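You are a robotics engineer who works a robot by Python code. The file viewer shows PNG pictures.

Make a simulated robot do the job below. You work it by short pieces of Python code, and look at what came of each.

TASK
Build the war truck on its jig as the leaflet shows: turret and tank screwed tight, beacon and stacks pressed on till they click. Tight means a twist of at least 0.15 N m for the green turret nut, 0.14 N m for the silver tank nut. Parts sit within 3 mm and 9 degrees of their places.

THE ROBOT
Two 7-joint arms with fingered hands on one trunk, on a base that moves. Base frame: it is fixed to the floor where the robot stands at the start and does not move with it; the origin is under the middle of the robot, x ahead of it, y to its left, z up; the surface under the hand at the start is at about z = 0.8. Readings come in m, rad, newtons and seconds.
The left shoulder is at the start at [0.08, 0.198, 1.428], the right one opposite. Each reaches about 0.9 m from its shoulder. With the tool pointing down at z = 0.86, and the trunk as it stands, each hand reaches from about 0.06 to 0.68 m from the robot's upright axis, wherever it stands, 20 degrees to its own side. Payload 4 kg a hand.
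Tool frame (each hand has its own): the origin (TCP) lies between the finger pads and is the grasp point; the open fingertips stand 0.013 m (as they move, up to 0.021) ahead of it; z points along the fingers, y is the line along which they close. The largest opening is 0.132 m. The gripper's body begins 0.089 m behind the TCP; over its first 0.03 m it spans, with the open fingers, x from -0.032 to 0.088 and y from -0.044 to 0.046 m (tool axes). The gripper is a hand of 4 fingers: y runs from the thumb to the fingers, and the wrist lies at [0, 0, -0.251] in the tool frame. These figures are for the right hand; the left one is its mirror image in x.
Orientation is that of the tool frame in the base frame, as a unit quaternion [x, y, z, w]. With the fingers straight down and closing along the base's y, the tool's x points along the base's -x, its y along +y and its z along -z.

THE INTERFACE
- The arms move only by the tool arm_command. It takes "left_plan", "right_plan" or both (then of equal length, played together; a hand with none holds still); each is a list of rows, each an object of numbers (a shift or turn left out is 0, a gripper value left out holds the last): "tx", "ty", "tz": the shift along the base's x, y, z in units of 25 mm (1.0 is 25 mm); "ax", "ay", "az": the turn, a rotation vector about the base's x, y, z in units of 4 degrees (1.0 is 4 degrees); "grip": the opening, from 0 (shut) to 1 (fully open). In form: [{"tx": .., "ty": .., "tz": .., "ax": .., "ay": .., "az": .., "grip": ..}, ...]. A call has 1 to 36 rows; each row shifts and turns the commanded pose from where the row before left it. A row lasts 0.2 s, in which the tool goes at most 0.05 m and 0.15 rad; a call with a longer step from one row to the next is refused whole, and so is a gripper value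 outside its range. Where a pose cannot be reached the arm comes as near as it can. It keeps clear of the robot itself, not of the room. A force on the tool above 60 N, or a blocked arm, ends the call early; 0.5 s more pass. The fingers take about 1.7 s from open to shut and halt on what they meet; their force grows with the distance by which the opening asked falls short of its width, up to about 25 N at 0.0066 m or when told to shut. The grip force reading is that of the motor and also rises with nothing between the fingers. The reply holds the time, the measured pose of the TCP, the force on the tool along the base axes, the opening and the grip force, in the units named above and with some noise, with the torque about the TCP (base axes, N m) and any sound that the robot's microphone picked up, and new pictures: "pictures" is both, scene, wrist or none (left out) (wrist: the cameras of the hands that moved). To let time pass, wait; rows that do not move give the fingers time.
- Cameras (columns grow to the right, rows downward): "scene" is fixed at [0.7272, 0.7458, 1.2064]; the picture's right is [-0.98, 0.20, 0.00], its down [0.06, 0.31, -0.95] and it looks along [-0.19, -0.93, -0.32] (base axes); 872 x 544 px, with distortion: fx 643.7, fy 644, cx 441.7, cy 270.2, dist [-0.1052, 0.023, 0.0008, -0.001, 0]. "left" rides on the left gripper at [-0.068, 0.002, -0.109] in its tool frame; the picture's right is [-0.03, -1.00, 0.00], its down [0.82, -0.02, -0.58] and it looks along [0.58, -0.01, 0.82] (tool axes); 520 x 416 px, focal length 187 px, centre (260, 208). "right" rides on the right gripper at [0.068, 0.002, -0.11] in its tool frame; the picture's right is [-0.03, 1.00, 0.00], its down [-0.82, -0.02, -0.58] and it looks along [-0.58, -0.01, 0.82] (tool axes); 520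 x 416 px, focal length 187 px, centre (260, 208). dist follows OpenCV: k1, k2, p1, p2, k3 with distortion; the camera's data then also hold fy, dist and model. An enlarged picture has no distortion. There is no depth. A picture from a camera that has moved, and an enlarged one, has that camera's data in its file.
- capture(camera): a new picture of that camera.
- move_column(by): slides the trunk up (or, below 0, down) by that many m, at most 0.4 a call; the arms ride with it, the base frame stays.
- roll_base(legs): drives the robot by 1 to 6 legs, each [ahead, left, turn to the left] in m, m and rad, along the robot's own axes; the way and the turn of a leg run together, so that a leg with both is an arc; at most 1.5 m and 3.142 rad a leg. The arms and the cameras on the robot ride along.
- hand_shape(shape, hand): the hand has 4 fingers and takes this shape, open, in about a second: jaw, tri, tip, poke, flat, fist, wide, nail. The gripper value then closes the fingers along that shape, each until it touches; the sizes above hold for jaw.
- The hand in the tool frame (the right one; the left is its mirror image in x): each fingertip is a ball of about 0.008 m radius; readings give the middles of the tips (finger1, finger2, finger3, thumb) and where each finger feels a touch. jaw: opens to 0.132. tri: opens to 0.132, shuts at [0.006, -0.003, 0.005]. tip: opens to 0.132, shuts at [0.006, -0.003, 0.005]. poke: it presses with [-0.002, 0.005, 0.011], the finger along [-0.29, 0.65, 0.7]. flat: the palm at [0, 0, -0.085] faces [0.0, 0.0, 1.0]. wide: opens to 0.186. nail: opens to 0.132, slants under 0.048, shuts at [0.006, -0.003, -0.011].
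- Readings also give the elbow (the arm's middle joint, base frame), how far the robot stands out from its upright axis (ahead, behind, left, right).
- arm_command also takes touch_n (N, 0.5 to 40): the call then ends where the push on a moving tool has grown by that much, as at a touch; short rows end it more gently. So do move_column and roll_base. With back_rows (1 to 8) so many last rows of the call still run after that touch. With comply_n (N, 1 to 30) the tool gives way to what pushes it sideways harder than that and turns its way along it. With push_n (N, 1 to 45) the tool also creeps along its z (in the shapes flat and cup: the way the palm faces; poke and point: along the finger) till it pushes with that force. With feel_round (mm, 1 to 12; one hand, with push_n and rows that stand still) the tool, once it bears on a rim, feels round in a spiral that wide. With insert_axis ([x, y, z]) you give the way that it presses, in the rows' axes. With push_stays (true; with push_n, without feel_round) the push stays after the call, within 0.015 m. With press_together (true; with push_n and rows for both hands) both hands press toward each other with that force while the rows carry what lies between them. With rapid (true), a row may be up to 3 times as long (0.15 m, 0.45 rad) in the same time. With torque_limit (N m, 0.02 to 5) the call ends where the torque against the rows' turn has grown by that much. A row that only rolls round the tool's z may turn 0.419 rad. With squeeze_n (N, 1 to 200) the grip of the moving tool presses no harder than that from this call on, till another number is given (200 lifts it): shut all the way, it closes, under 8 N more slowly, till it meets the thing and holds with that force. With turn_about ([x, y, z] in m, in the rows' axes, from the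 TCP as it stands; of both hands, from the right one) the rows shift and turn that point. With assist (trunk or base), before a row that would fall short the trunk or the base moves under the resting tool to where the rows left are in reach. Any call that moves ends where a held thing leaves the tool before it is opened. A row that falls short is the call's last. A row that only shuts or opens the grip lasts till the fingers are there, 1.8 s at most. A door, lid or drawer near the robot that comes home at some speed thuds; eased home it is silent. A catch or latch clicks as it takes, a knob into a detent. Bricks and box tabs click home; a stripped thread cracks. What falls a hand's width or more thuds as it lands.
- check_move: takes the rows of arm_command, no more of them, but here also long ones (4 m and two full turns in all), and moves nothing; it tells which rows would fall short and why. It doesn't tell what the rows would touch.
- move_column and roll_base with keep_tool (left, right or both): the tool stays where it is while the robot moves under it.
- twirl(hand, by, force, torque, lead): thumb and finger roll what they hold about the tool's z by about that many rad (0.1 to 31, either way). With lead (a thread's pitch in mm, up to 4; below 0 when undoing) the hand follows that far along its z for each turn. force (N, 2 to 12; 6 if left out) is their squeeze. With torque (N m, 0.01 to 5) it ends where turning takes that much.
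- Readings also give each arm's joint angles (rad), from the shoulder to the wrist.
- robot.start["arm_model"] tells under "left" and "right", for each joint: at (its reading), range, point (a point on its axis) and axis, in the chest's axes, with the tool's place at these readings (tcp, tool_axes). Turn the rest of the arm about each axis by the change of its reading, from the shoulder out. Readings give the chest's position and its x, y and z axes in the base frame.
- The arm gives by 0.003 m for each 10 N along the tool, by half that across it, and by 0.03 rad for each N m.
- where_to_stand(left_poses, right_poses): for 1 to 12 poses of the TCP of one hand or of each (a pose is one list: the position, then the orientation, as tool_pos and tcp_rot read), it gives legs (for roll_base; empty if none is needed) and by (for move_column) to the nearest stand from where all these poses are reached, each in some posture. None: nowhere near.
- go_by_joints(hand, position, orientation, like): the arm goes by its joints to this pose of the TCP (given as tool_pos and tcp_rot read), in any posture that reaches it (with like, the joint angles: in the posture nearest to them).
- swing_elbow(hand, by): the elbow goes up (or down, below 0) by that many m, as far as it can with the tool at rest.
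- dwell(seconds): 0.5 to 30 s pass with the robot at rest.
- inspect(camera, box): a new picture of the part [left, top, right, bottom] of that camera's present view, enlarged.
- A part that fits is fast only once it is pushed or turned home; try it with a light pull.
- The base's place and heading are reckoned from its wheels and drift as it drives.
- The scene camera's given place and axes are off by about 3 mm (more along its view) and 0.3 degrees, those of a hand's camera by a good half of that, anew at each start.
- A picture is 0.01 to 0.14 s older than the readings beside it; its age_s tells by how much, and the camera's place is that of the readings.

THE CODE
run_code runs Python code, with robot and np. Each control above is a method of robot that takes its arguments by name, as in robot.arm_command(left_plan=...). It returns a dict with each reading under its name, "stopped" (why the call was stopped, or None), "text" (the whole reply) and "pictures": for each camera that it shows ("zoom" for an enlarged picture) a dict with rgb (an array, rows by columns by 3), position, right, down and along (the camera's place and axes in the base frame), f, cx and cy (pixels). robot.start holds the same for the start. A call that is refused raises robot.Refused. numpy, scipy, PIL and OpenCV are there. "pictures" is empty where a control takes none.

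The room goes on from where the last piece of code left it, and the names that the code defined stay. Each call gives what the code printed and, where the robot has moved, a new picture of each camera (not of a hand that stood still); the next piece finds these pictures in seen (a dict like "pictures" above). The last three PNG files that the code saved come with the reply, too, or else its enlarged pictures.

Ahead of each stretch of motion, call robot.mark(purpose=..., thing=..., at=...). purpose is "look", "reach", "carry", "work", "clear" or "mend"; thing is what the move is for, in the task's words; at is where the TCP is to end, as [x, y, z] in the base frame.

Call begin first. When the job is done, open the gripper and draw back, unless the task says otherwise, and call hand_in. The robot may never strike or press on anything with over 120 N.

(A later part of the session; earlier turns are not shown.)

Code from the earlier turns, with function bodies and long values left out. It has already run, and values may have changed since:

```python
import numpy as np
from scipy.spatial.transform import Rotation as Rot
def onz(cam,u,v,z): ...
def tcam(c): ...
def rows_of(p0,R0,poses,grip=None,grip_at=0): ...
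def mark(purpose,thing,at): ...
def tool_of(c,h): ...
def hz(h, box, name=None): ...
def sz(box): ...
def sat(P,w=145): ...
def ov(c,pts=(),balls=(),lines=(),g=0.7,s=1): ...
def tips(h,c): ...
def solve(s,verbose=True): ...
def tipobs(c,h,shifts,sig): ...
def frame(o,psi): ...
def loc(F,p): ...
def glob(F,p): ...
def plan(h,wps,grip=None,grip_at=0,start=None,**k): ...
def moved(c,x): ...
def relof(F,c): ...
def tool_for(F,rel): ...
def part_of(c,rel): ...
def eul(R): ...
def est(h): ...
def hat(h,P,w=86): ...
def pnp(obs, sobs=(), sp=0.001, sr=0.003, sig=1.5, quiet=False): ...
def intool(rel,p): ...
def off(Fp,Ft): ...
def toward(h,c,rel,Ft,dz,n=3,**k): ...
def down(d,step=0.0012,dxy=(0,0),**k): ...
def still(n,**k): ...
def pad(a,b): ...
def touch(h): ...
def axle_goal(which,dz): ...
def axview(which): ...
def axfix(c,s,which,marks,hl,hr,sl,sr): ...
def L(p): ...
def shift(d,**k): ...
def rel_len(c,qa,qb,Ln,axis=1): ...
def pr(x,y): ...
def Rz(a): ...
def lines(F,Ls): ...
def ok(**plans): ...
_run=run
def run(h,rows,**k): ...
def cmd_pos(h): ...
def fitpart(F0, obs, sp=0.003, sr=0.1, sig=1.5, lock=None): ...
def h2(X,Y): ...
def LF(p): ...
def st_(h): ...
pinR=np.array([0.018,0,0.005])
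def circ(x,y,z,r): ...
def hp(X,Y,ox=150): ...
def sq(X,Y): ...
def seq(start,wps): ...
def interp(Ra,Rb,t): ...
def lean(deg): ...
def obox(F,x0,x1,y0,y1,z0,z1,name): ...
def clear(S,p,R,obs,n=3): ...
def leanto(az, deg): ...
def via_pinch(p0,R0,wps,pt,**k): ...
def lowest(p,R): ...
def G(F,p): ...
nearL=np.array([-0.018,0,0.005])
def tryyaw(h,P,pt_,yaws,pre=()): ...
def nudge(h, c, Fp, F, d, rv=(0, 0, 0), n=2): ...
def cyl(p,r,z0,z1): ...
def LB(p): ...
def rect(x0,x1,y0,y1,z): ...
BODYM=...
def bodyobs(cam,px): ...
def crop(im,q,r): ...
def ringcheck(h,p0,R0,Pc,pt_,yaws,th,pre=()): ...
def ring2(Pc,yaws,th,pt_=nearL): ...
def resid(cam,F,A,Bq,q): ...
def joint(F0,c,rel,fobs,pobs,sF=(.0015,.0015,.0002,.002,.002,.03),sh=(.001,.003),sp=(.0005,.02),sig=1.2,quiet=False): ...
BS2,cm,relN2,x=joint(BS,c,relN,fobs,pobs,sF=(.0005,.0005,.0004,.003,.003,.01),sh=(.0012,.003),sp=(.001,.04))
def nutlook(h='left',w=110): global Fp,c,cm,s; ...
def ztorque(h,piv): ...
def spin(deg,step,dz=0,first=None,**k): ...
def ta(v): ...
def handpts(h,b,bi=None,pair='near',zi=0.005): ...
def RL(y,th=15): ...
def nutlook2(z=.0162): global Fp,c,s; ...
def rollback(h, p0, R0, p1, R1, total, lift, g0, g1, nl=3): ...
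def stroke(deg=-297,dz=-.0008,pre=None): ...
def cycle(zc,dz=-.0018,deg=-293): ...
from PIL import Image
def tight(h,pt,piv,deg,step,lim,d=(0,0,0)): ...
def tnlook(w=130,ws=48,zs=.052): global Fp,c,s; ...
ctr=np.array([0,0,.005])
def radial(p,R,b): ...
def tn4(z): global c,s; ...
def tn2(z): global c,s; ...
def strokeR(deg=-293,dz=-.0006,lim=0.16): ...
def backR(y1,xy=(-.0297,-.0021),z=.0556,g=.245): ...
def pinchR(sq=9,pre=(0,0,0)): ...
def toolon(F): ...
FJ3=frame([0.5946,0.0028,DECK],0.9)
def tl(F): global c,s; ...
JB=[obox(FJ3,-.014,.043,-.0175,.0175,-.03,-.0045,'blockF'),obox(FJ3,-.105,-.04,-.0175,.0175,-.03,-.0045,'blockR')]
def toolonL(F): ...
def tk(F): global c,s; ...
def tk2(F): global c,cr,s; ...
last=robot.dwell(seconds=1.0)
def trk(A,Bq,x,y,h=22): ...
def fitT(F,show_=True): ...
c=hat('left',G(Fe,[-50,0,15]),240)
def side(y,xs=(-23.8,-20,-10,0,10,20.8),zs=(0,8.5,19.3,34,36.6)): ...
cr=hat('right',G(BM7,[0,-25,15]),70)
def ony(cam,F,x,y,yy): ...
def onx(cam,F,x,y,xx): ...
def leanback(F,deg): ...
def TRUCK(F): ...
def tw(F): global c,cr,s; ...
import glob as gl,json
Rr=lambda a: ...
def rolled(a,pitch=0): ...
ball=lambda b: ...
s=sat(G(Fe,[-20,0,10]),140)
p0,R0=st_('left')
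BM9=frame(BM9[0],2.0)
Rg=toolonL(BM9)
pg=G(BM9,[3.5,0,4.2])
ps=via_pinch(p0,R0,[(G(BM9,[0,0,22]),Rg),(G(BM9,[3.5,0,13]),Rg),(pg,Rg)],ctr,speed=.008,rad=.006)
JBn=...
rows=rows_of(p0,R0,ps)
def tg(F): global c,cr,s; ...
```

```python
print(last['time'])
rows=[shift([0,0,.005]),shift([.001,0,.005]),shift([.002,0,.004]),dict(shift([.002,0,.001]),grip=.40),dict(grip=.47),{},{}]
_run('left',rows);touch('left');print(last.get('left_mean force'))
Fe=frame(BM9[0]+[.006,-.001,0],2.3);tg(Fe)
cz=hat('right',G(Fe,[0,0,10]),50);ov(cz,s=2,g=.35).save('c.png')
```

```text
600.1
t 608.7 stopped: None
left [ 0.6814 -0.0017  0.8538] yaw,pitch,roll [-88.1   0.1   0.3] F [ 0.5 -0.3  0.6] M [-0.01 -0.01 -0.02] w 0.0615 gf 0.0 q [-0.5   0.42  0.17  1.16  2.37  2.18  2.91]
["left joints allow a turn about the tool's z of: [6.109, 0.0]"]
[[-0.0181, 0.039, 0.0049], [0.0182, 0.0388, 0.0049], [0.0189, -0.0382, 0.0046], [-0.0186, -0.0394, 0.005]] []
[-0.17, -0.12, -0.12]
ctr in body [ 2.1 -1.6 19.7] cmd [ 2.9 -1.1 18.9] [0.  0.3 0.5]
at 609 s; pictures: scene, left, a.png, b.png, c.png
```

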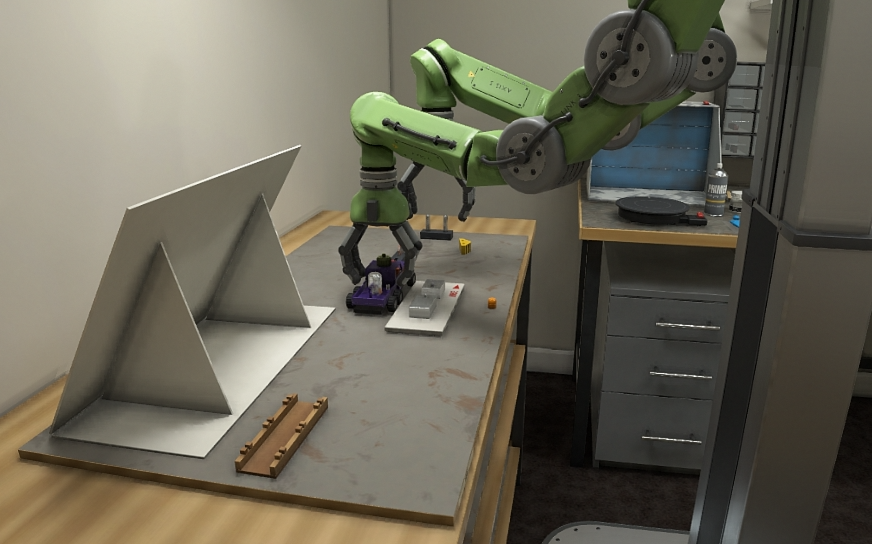

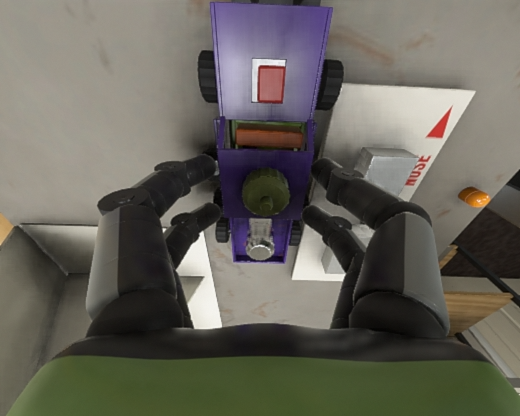

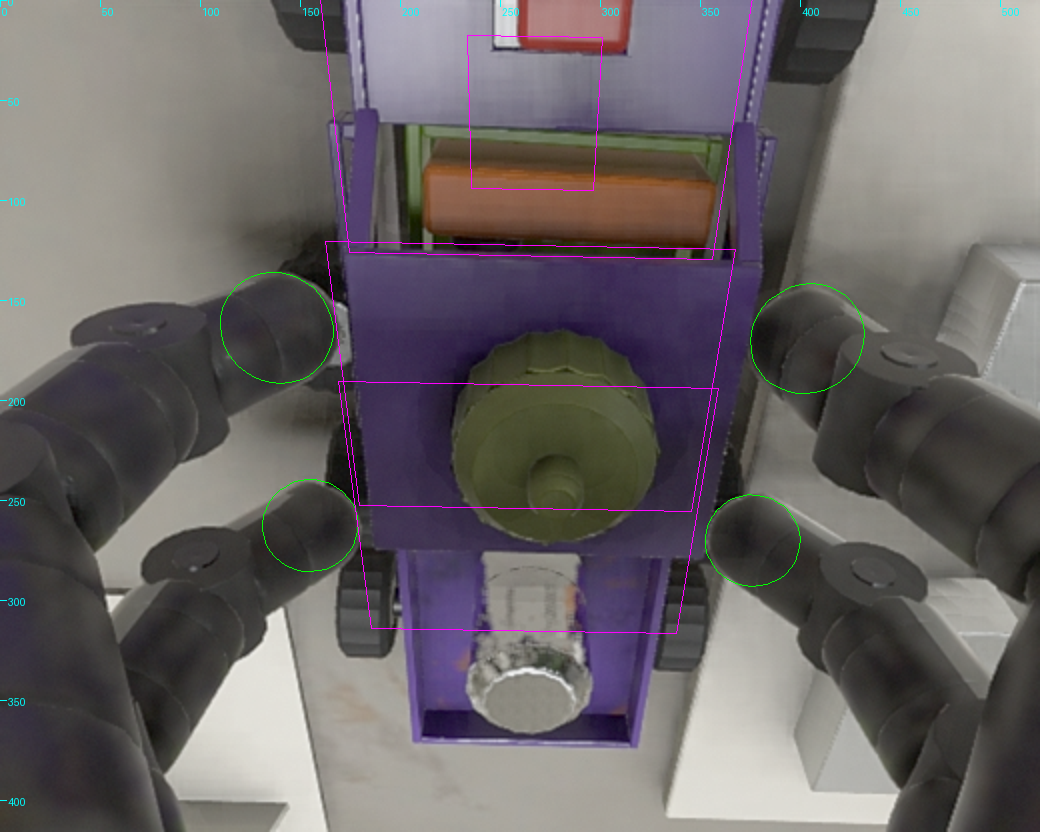

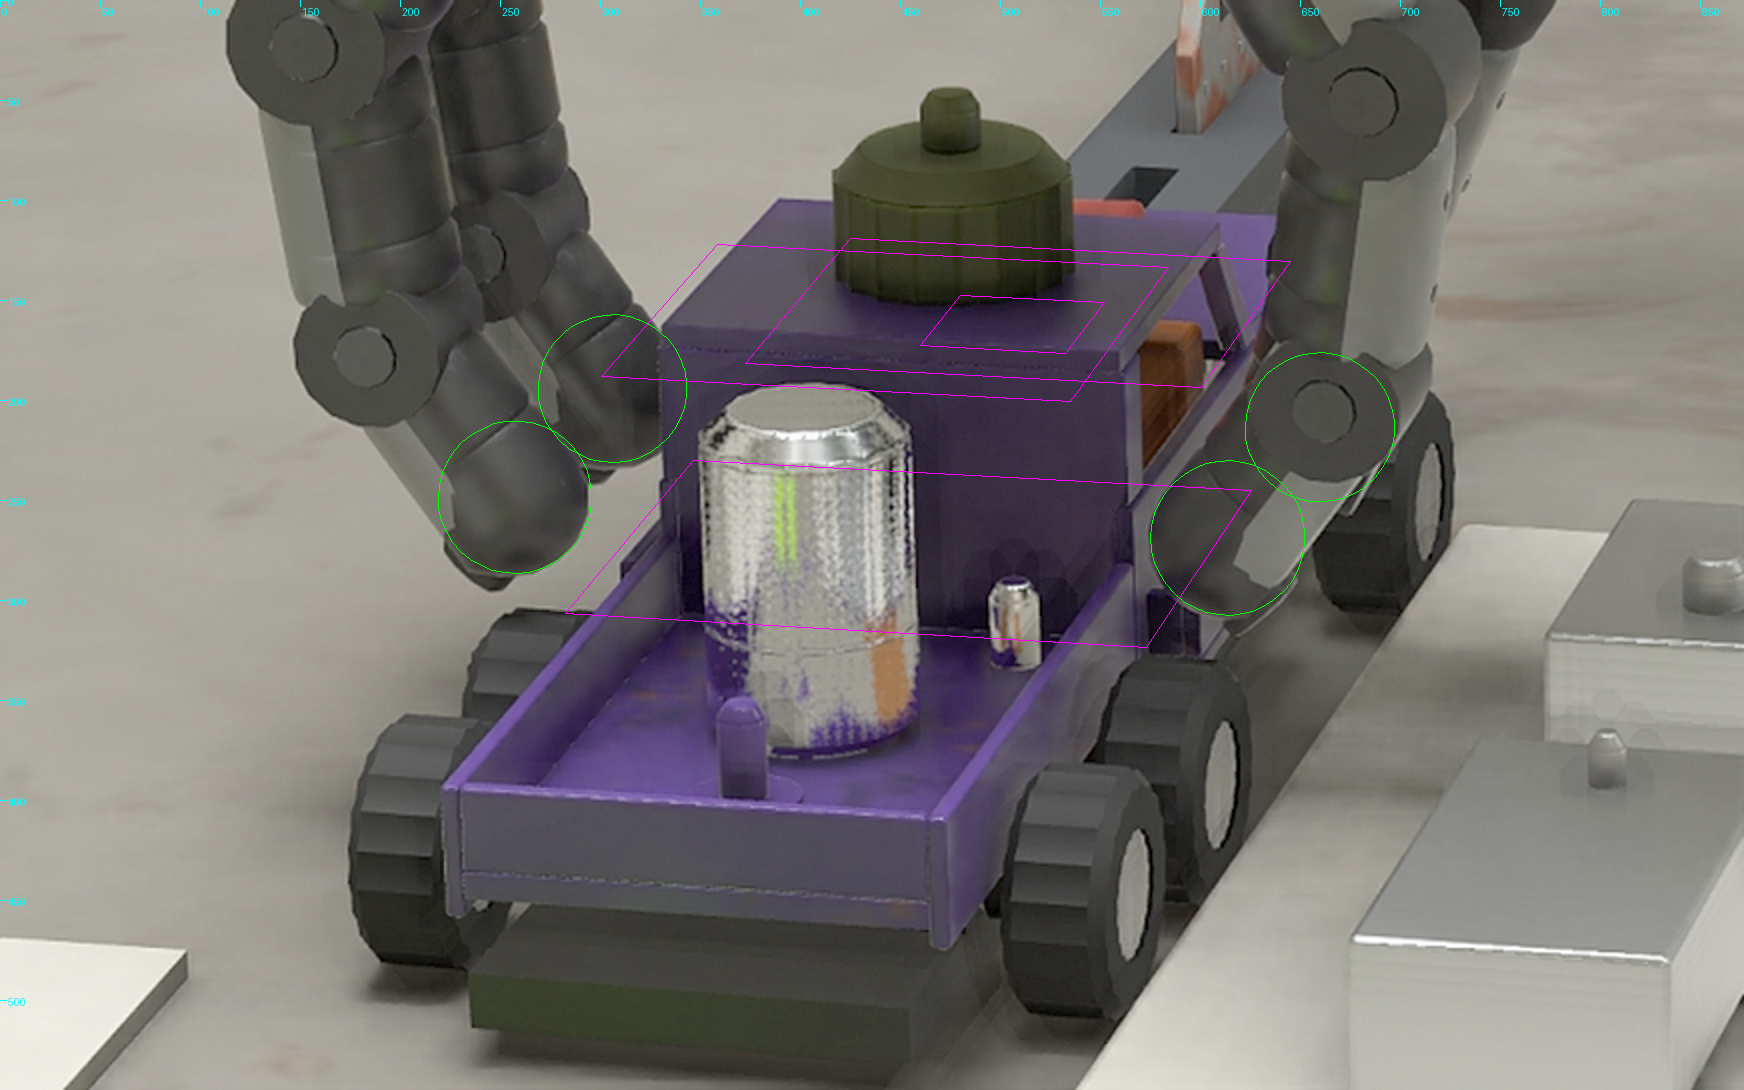

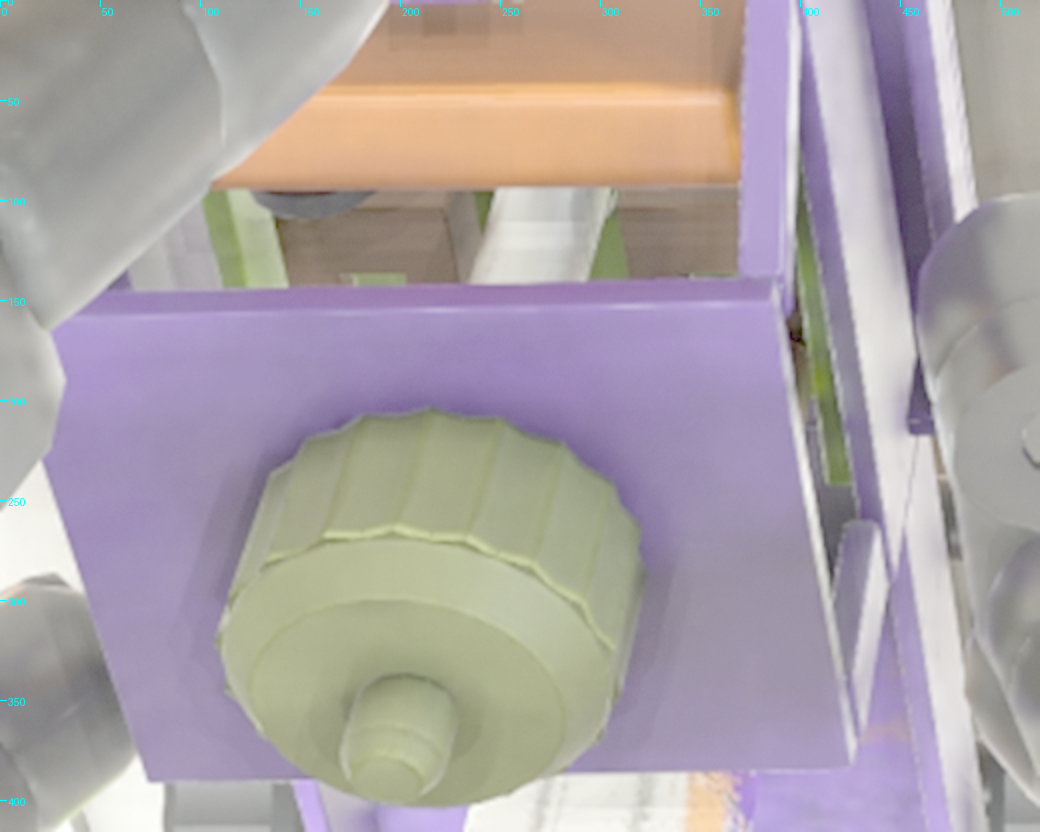

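```python
ob=[(c,(20.8,24.9,36.6),None,(173,127.5)),(c,(20.8,-24.9,36.6),None,(380.5,132.5)),(c,(-23.8,24.9,36.6),None,(187,274)),(c,(-23.8,-24.9,36.6),None,(352,278.5)),(c,(41,8.2,19.3),None,(246.5,25)),(c,(41,-8.2,19.3),None,(314.5,27)),(c,(-100,25.5,13),None,(207,372)),(c,(-100,-25.5,13),None,(319,374)),
(s,(-23.8,24.9,36.6),None,(330.5,163)),(s,(20.8,24.9,36.6),None,(390,99.5)),(s,(20.8,-24.9,36.6),None,(610,112.5)),(s,(-23.8,-24.9,36.6),None,(559.5,176)),(s,(-100,25.5,13),None,(221,392)),(s,(-100,-25.5,13),None,(475,410)),(s,(-100,25.5,-.5),None,(223,457)),(s,(-100,-25.5,-.5),None,(475,474)),
(cz,(20.8,-24.9,36.6),None,(388,151)),(cz,(-23.8,-24.9,36.6),None,(427,384)),(cz,(-23.8,24.9,36.6),None,(73,390.5))]
BMa=fitpart(Fe,ob,sp=.02,sr=.3);print(BMa[0],np.degrees(Rot.from_matrix(FJ3[1].T@BMa[1]).as_rotvec()))
cf=hz('right',[60,20,400,292]);ov(cf,s=2,g=.6,lines=lines(BMa,BODYM[:3]+rect(76.6,88,-22.6,22.6,-2.3))).save('a.png')
for n_ in (1266,1275,1285,1296,1302,1317,1329,1338):
    j=json.load(open('pics/%d_left.json'%n_));cc={k:(np.array(v) if isinstance(v,list) else v) for k,v in j.items()};cc=tcam(cc);p1,R1=tool_of(cc,'left');print(n_,(loc(BS2,p1+R1@nearL)*1000).round(1),eul(R1))
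```

```text
fit res [-0.6 -2.3 -0.2 -0.6  0.  -0.8 -0.5 -1.1 -0.7 -2.1 -2.  -1.7 -0.2  1.1 -1.   1.6  2.3  0.1  1.8  1.9  3.7  1.9  3.6  1.2  1.6  1.1 -2.5  0.4  2.2
 -0.2 -0.8  0.6 -1.5  1.5 -0.9  3.6 -0.2  4.8]
[ 0.6815 -0.0147  0.8286] [0.2153 0.6307 0.5789]
1266 [-55.   -4.2  31.3] [-61.9    4.23   7.38]
1275 [-53.3   2.3  30.5] [-61.94   4.34   7.24]
1285 [-52.5   1.1  29.8] [-101.5    -1.19    8.04]
1296 [-52.6   1.1  29.8] [-101.5    -1.19    8.04]
1302 [-51.3   0.6  30.3] [-119.24   -3.74    7.61]
1317 [-56.1   0.1  32. ] [-70.15   2.47   7.69]
1329 [-55.1   0.7  29.7] [-97.11  -1.08   7.59]
1338 [-55.7   1.7  29.6] [-106.69   -2.39    7.28]
at 609 s; pictures: a.png
```

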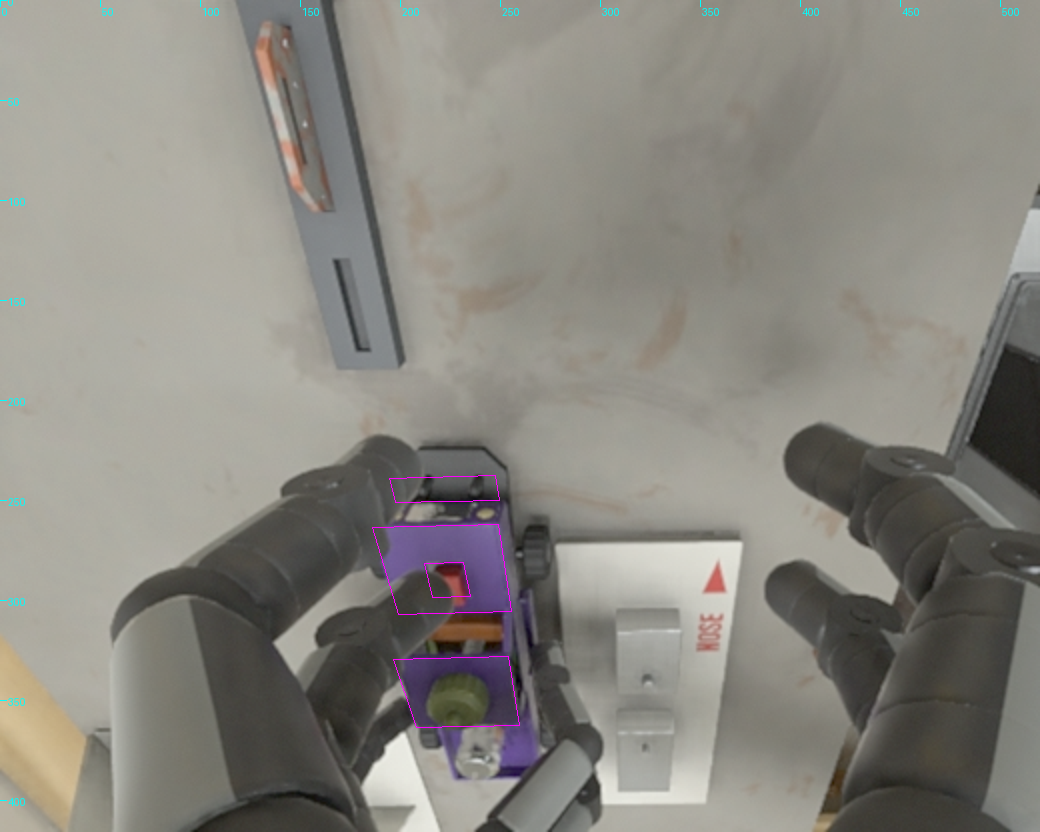

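```python
print('rack end',onz(cf,169,184,.823),onz(cf,200,183,.823))
cz=hat('right',G(BMa,[85,-5,-2]),44);ov(cz,s=2,g=.5,lines=lines(BMa,BODYM[:3]+rect(76.6,88,-22.6,22.6,-2.3))).save('a.png')
cl=hat('left',G(BMa,[60,0,0]),300);ov(cl,s=2,g=.6,lines=lines(BMa,BODYM[:3]+rect(76.6,88,-22.6,22.6,-2.3))).save('b.png')
```

```text
rack end [ 0.7168 -0.147   0.823 ] [ 0.693  -0.1478  0.823 ]
at 609 s; pictures: a.png, b.png
```

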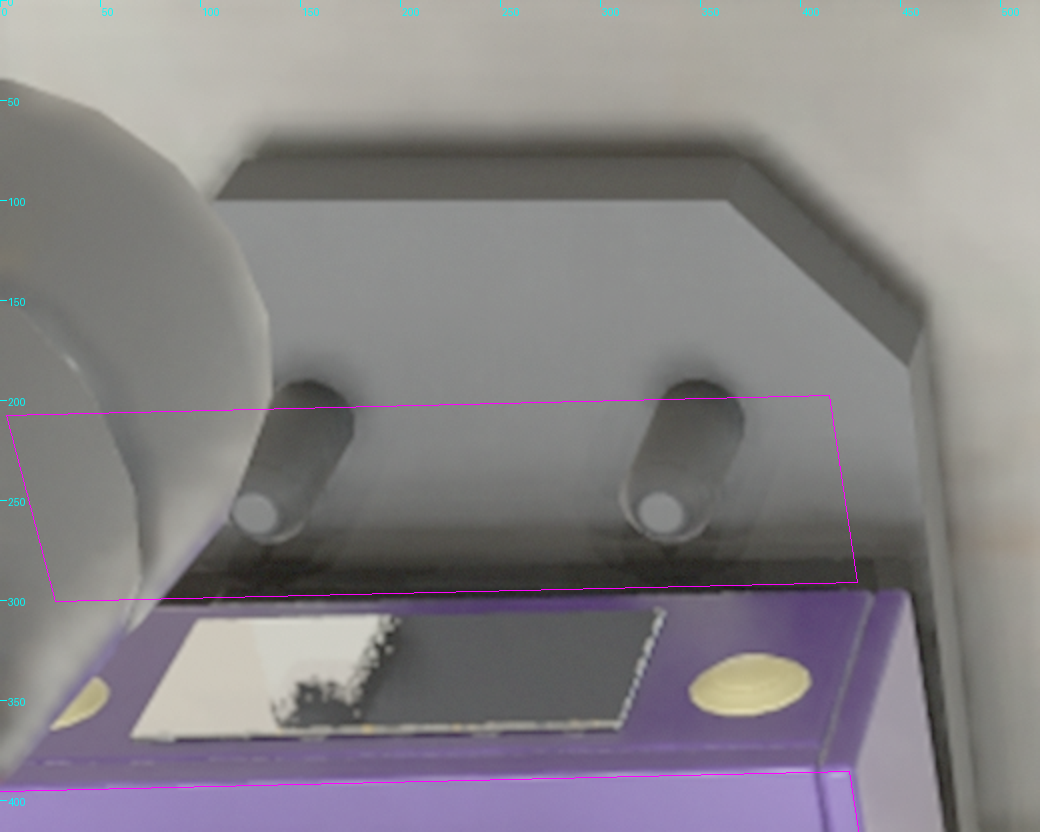

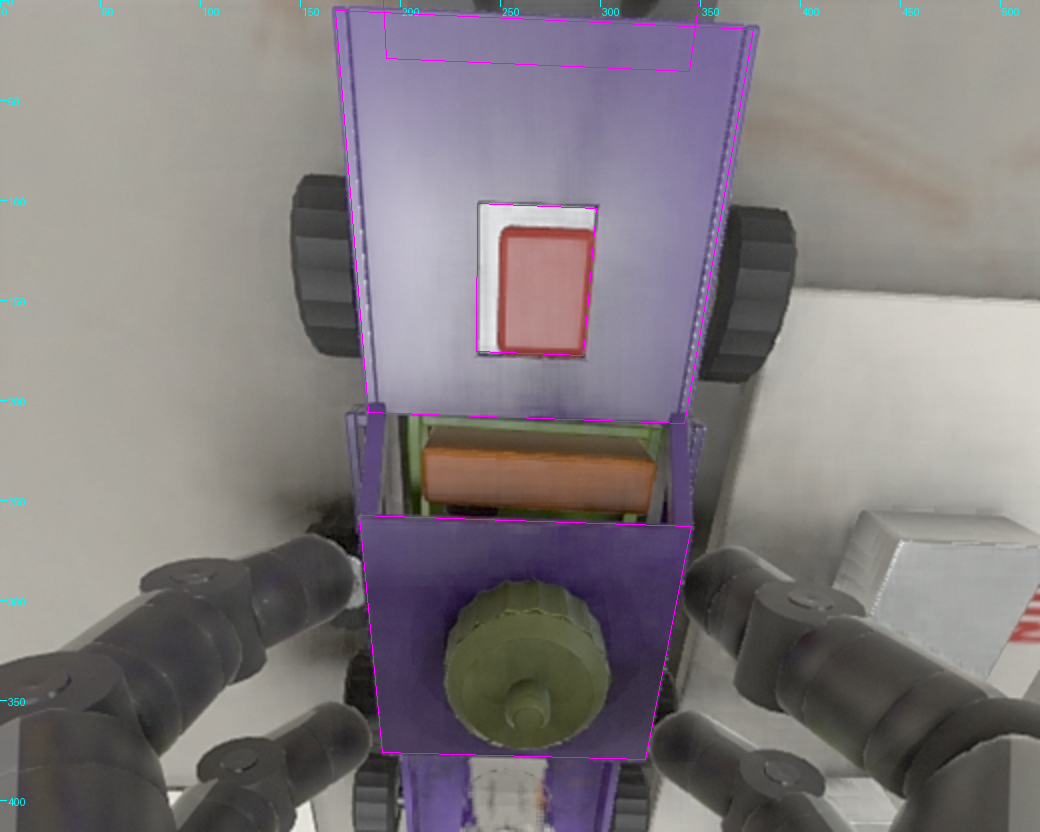

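```python
F0=(G(BMa,[30.1,-1,-8.3]),BMa[1])
ob=[(cz,(54.6,10.9,11.8),None,(127,257)),(cz,(54.6,-10.9,11.8),None,(331,256)),(cz,(67,-14,6),None,(363,100)),(cz,(57.8,-22.7,6),None,(455,182)),(cz,(67,14,0),None,(123,80)),(cz,(67,-14,0),None,(374,78)),
 (c,(-30.1,0,65),None,(278,249)),(c,(-83.9,0,47.1),None,(265,349)),(s,(-127.4,23,0),None,(236,513)),(s,(-127.4,23,6),None,(235,488)),(s,(-127.4,-23,6),None,(455,505))]
FC=fitpart(F0,ob,sp=.004,sr=[.005,.005,.05]);off(FC,BMa);print(FC[0],np.degrees(Rot.from_matrix(FJ3[1].T@FC[1]).as_rotvec()))
print((loc(FC,onz(cz,153,205,G(FC,[55,0,6])[2]))*1000).round(1),(loc(FC,onz(cz,455,296,G(FC,[47,-25,7.8])[2]))*1000).round(1))
Image.fromarray(np.zeros((8,8,3),np.uint8)).save('t.png')
```

```text
fit res [ 11.5 -24.9   8.4 -22.9   0.4   4.9  -2.5   1.5  -5.7   1.   -1.2   4.6  -0.3 -12.   -1.5 -13.2   0.4   0.4   0.1  -2.3   0.8  -0.2]
part vs place: mm [ 31.52  -1.83 -11.99] deg [ 0.03 -1.15 -1.88]
[ 0.6805 -0.0461  0.8163] [ 0.2382 -0.5142 -1.3015]
[55.  10.7  6. ] [ 44.8 -22.    7.8]
at 609 s; pictures: t.png
```

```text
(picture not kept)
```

```python
BMa=frame(BMa[0]+[0,0,.0002],1.5)
p0,R0=st_('left');Rg=leanback(BMa,2)
ps=via_pinch(p0,R0,[(G(BMa,[2,0,42]),Rg),(G(BMa,[0,0,48.5]),Rg)],nearL,speed=.009,rad=.004)
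rows=rows_of(p0,R0,ps);rows[-1]['grip']=.25
mark('mend','war truck',ps[-1][0]);run('left',rows+still(2));touch('left')
def tt(F,h='left',pin=None):
    global c,s
    pin=nearL if h=='left' else pinR
    c=hat(h,G(F,[0,0,45]),120);s=sat(G(F,[0,0,43]),60);Bl=[(t,.008) for t in tips(h,c)]
    L=lines(F,BODYM[:1]+circ(0,0,.0476,.0128)+circ(0,0,.0501,.010)+circ(0,0,.0568,.002))
    ov(c,s=2,g=.6,balls=Bl,lines=L).save('a.png');ov(s,s=2,g=.6,balls=Bl,lines=L).save('b.png')
    print('pinch in body',(loc(F,c['tp']+c['tR']@pin)*1000).round(1),'cmd',(loc(F,cmd_pos(h)+c['tR']@pin)*1000).round(1))
tt(BMa)
```

```text
t 610.8 stopped: None
left [0.6816 0.0027 0.884 ] yaw,pitch,roll [-88.2  -0.   -2.5] F [-0.3 -0.6 -0.3] M [-0.    0.01 -0.03] w 0.033 gf 0.0 q [-0.48  0.37  0.24  1.24  2.33  2.31  2.81]
["left joints allow a turn about the tool's z of: [5.934, -0.175]"]
[[-0.0186, 0.0202, 0.0034], [0.0184, 0.021, 0.0037], [0.0185, -0.0208, 0.0047], [-0.0189, -0.0234, 0.0045]] []
pinch in body [ 0.4  0.7 50. ] cmd [-0.3  0.  48.7]
at 611 s; pictures: scene, left, a.png, b.png
```

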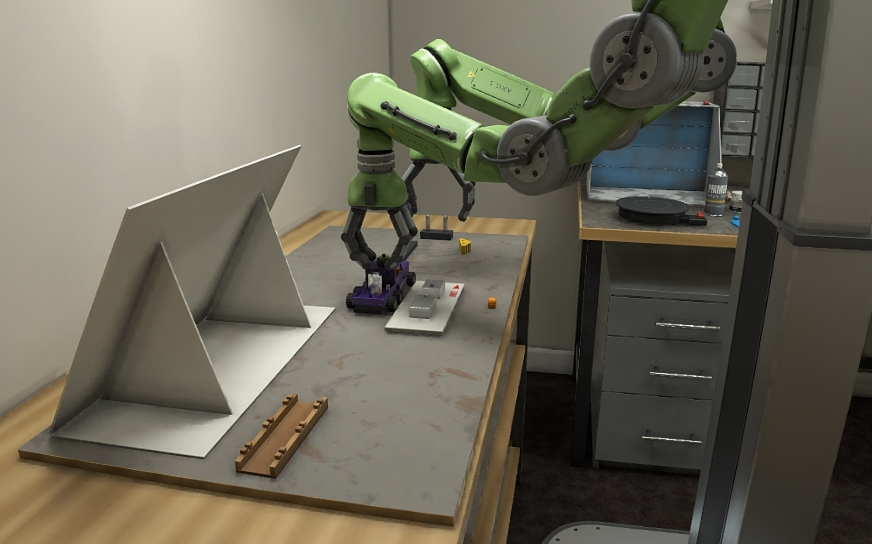

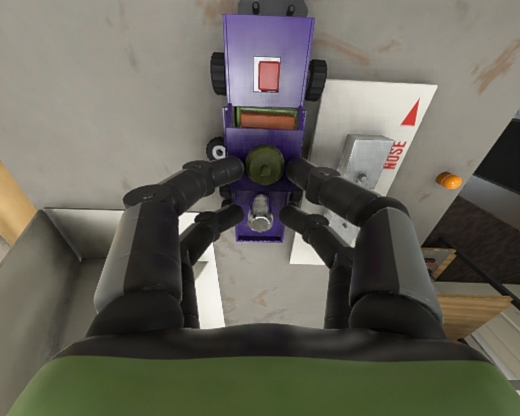

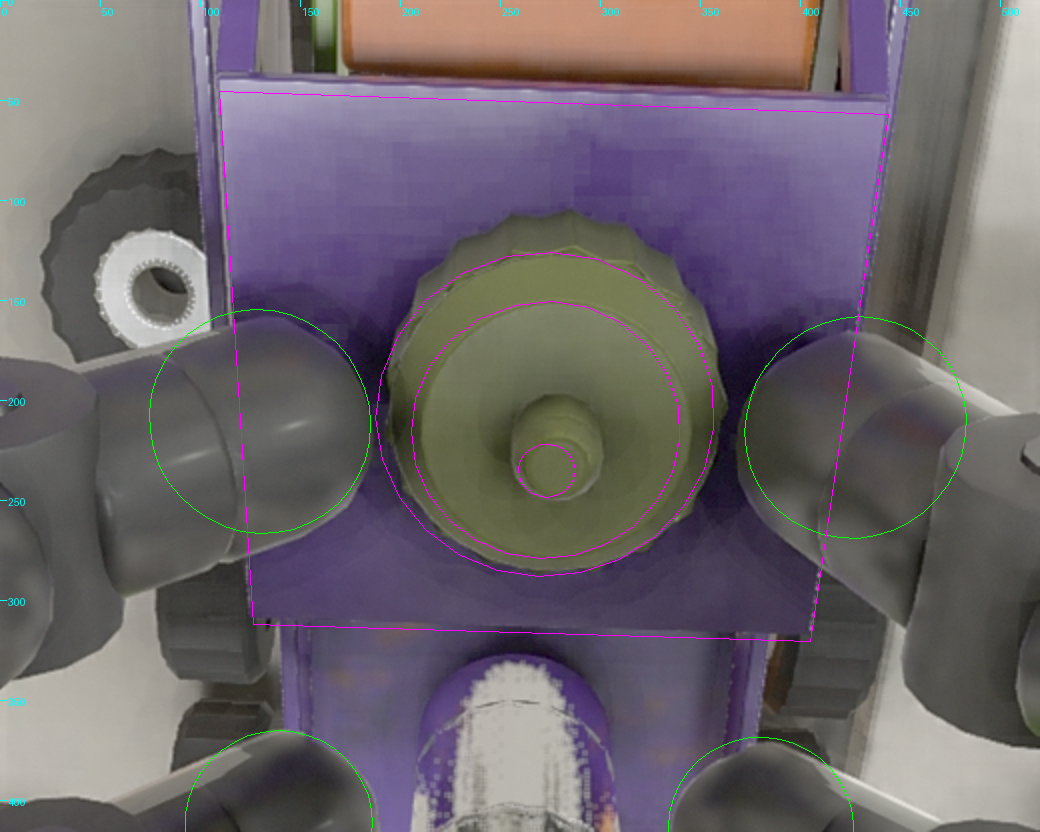

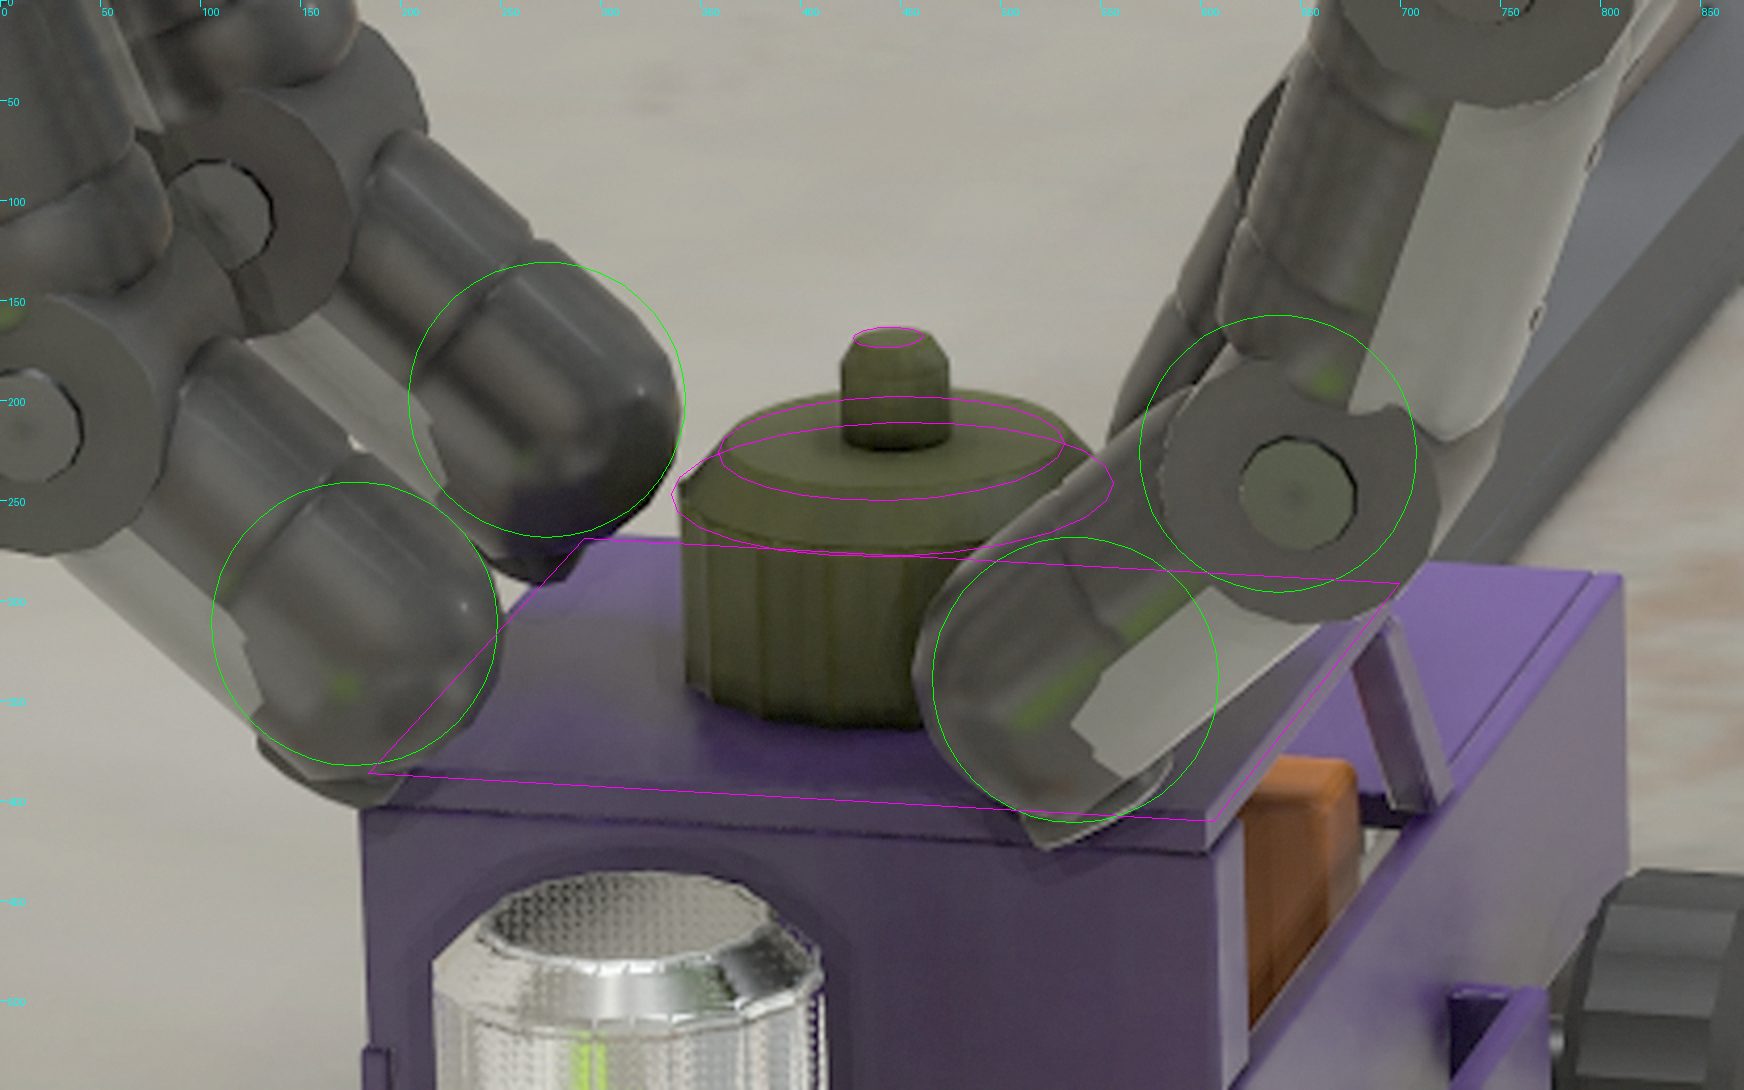

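```python
run('left',[shift(BMa[1]@[.0002,0,-.0017]),shift([0,0,-.0014]),{},{}]);touch('left');print(last['left_mean force'])
tt(BMa)
```

```text
t 611.9 stopped: None
left [0.6806 0.0042 0.8791] yaw,pitch,roll [-88.3  -0.2  -2.4] F [-0.2  1.1 -0.2] M [-0.03 -0.02 -0.01] w 0.0326 gf 0.0 q [-0.48  0.37  0.23  1.24  2.35  2.29  2.82]
["left joints allow a turn about the tool's z of: [5.934, -0.175]"]
[[-0.0178, 0.0252, 0.0052], [0.0174, 0.024, 0.0059], [0.0187, -0.0245, 0.005], [-0.0187, -0.0251, 0.0045]] []
[0.18, 0.3, 0.76]
pinch in body [-0.9  0.7 45.9] cmd [ 0.1 -0.3 45.4]
at 613 s; pictures: scene, left, a.png, b.png
```

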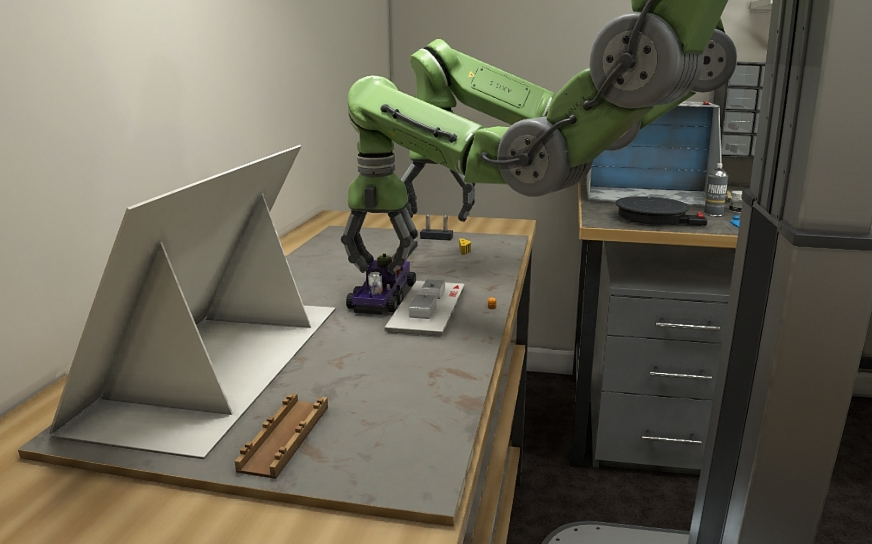

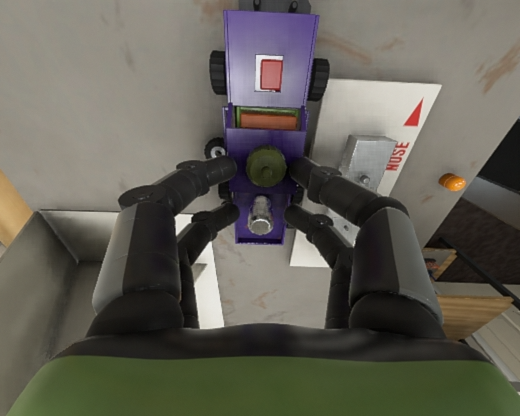

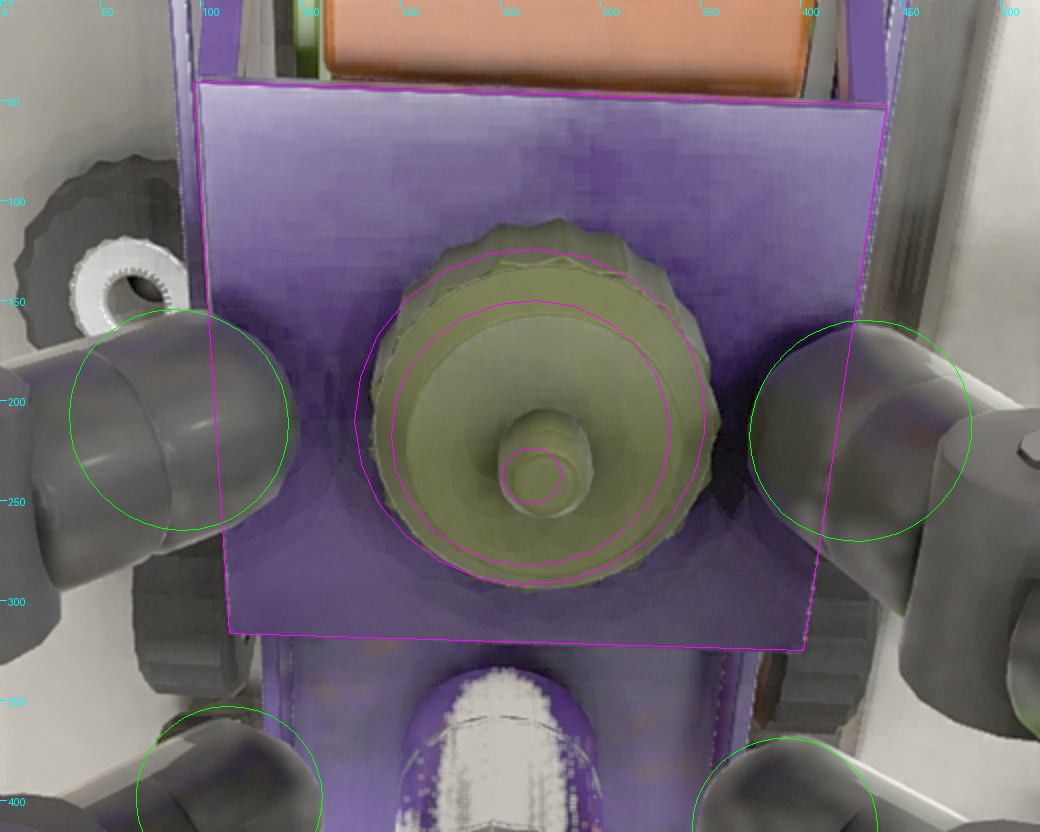

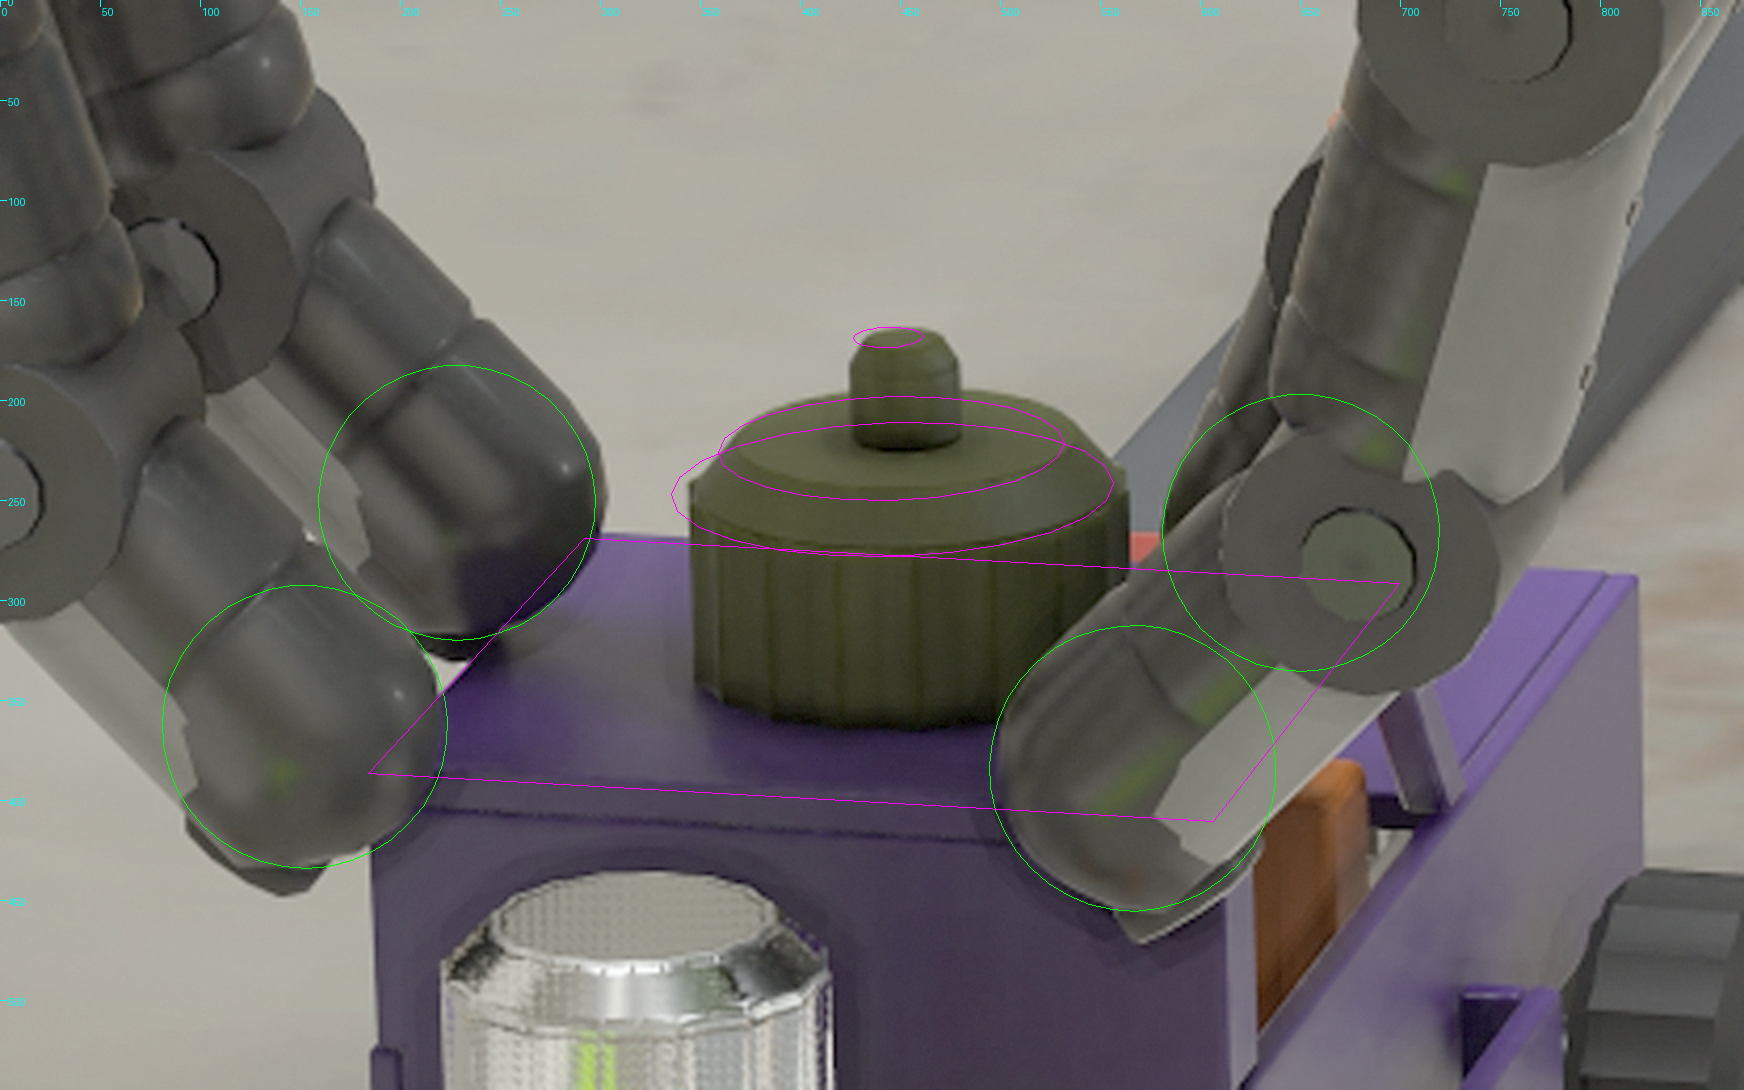

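```python
_run('left',[shift(BMa[1]@[0,-.0015,.0005]),{},dict(grip=0.0),{},{},{},{}],squeeze_n=10);touch('left');print(last['left_mean force'])
tt(BMa)
```

```text
t 615.4 stopped: None
left [0.6786 0.0028 0.8801] yaw,pitch,roll [-88.2  -0.   -2.5] F [ 0.4 -0.2 -0.3] M [ 0.01  0.01 -0.02] w 0.0106 gf 10.0 q [-0.48  0.36  0.24  1.24  2.34  2.3   2.82]
["left joints allow a turn about the tool's z of: [5.934, -0.175]"]
[[-0.0176, 0.0183, 0.0052], [0.0178, 0.0037, 0.0053], [0.0182, -0.0062, 0.0059], [-0.0182, -0.0181, 0.0054]] ['left_touch: [[-0.0191, 0.0127, 0.0056], -, -, [-0.0177, -0.0117, 0.0049]]']
[-0.1, 0.31, 0.24]
pinch in body [ 0.3 -1.8 46.9] cmd [ 0.2 -1.3 46. ]
at 615 s; pictures: scene, left, a.png, b.png
```

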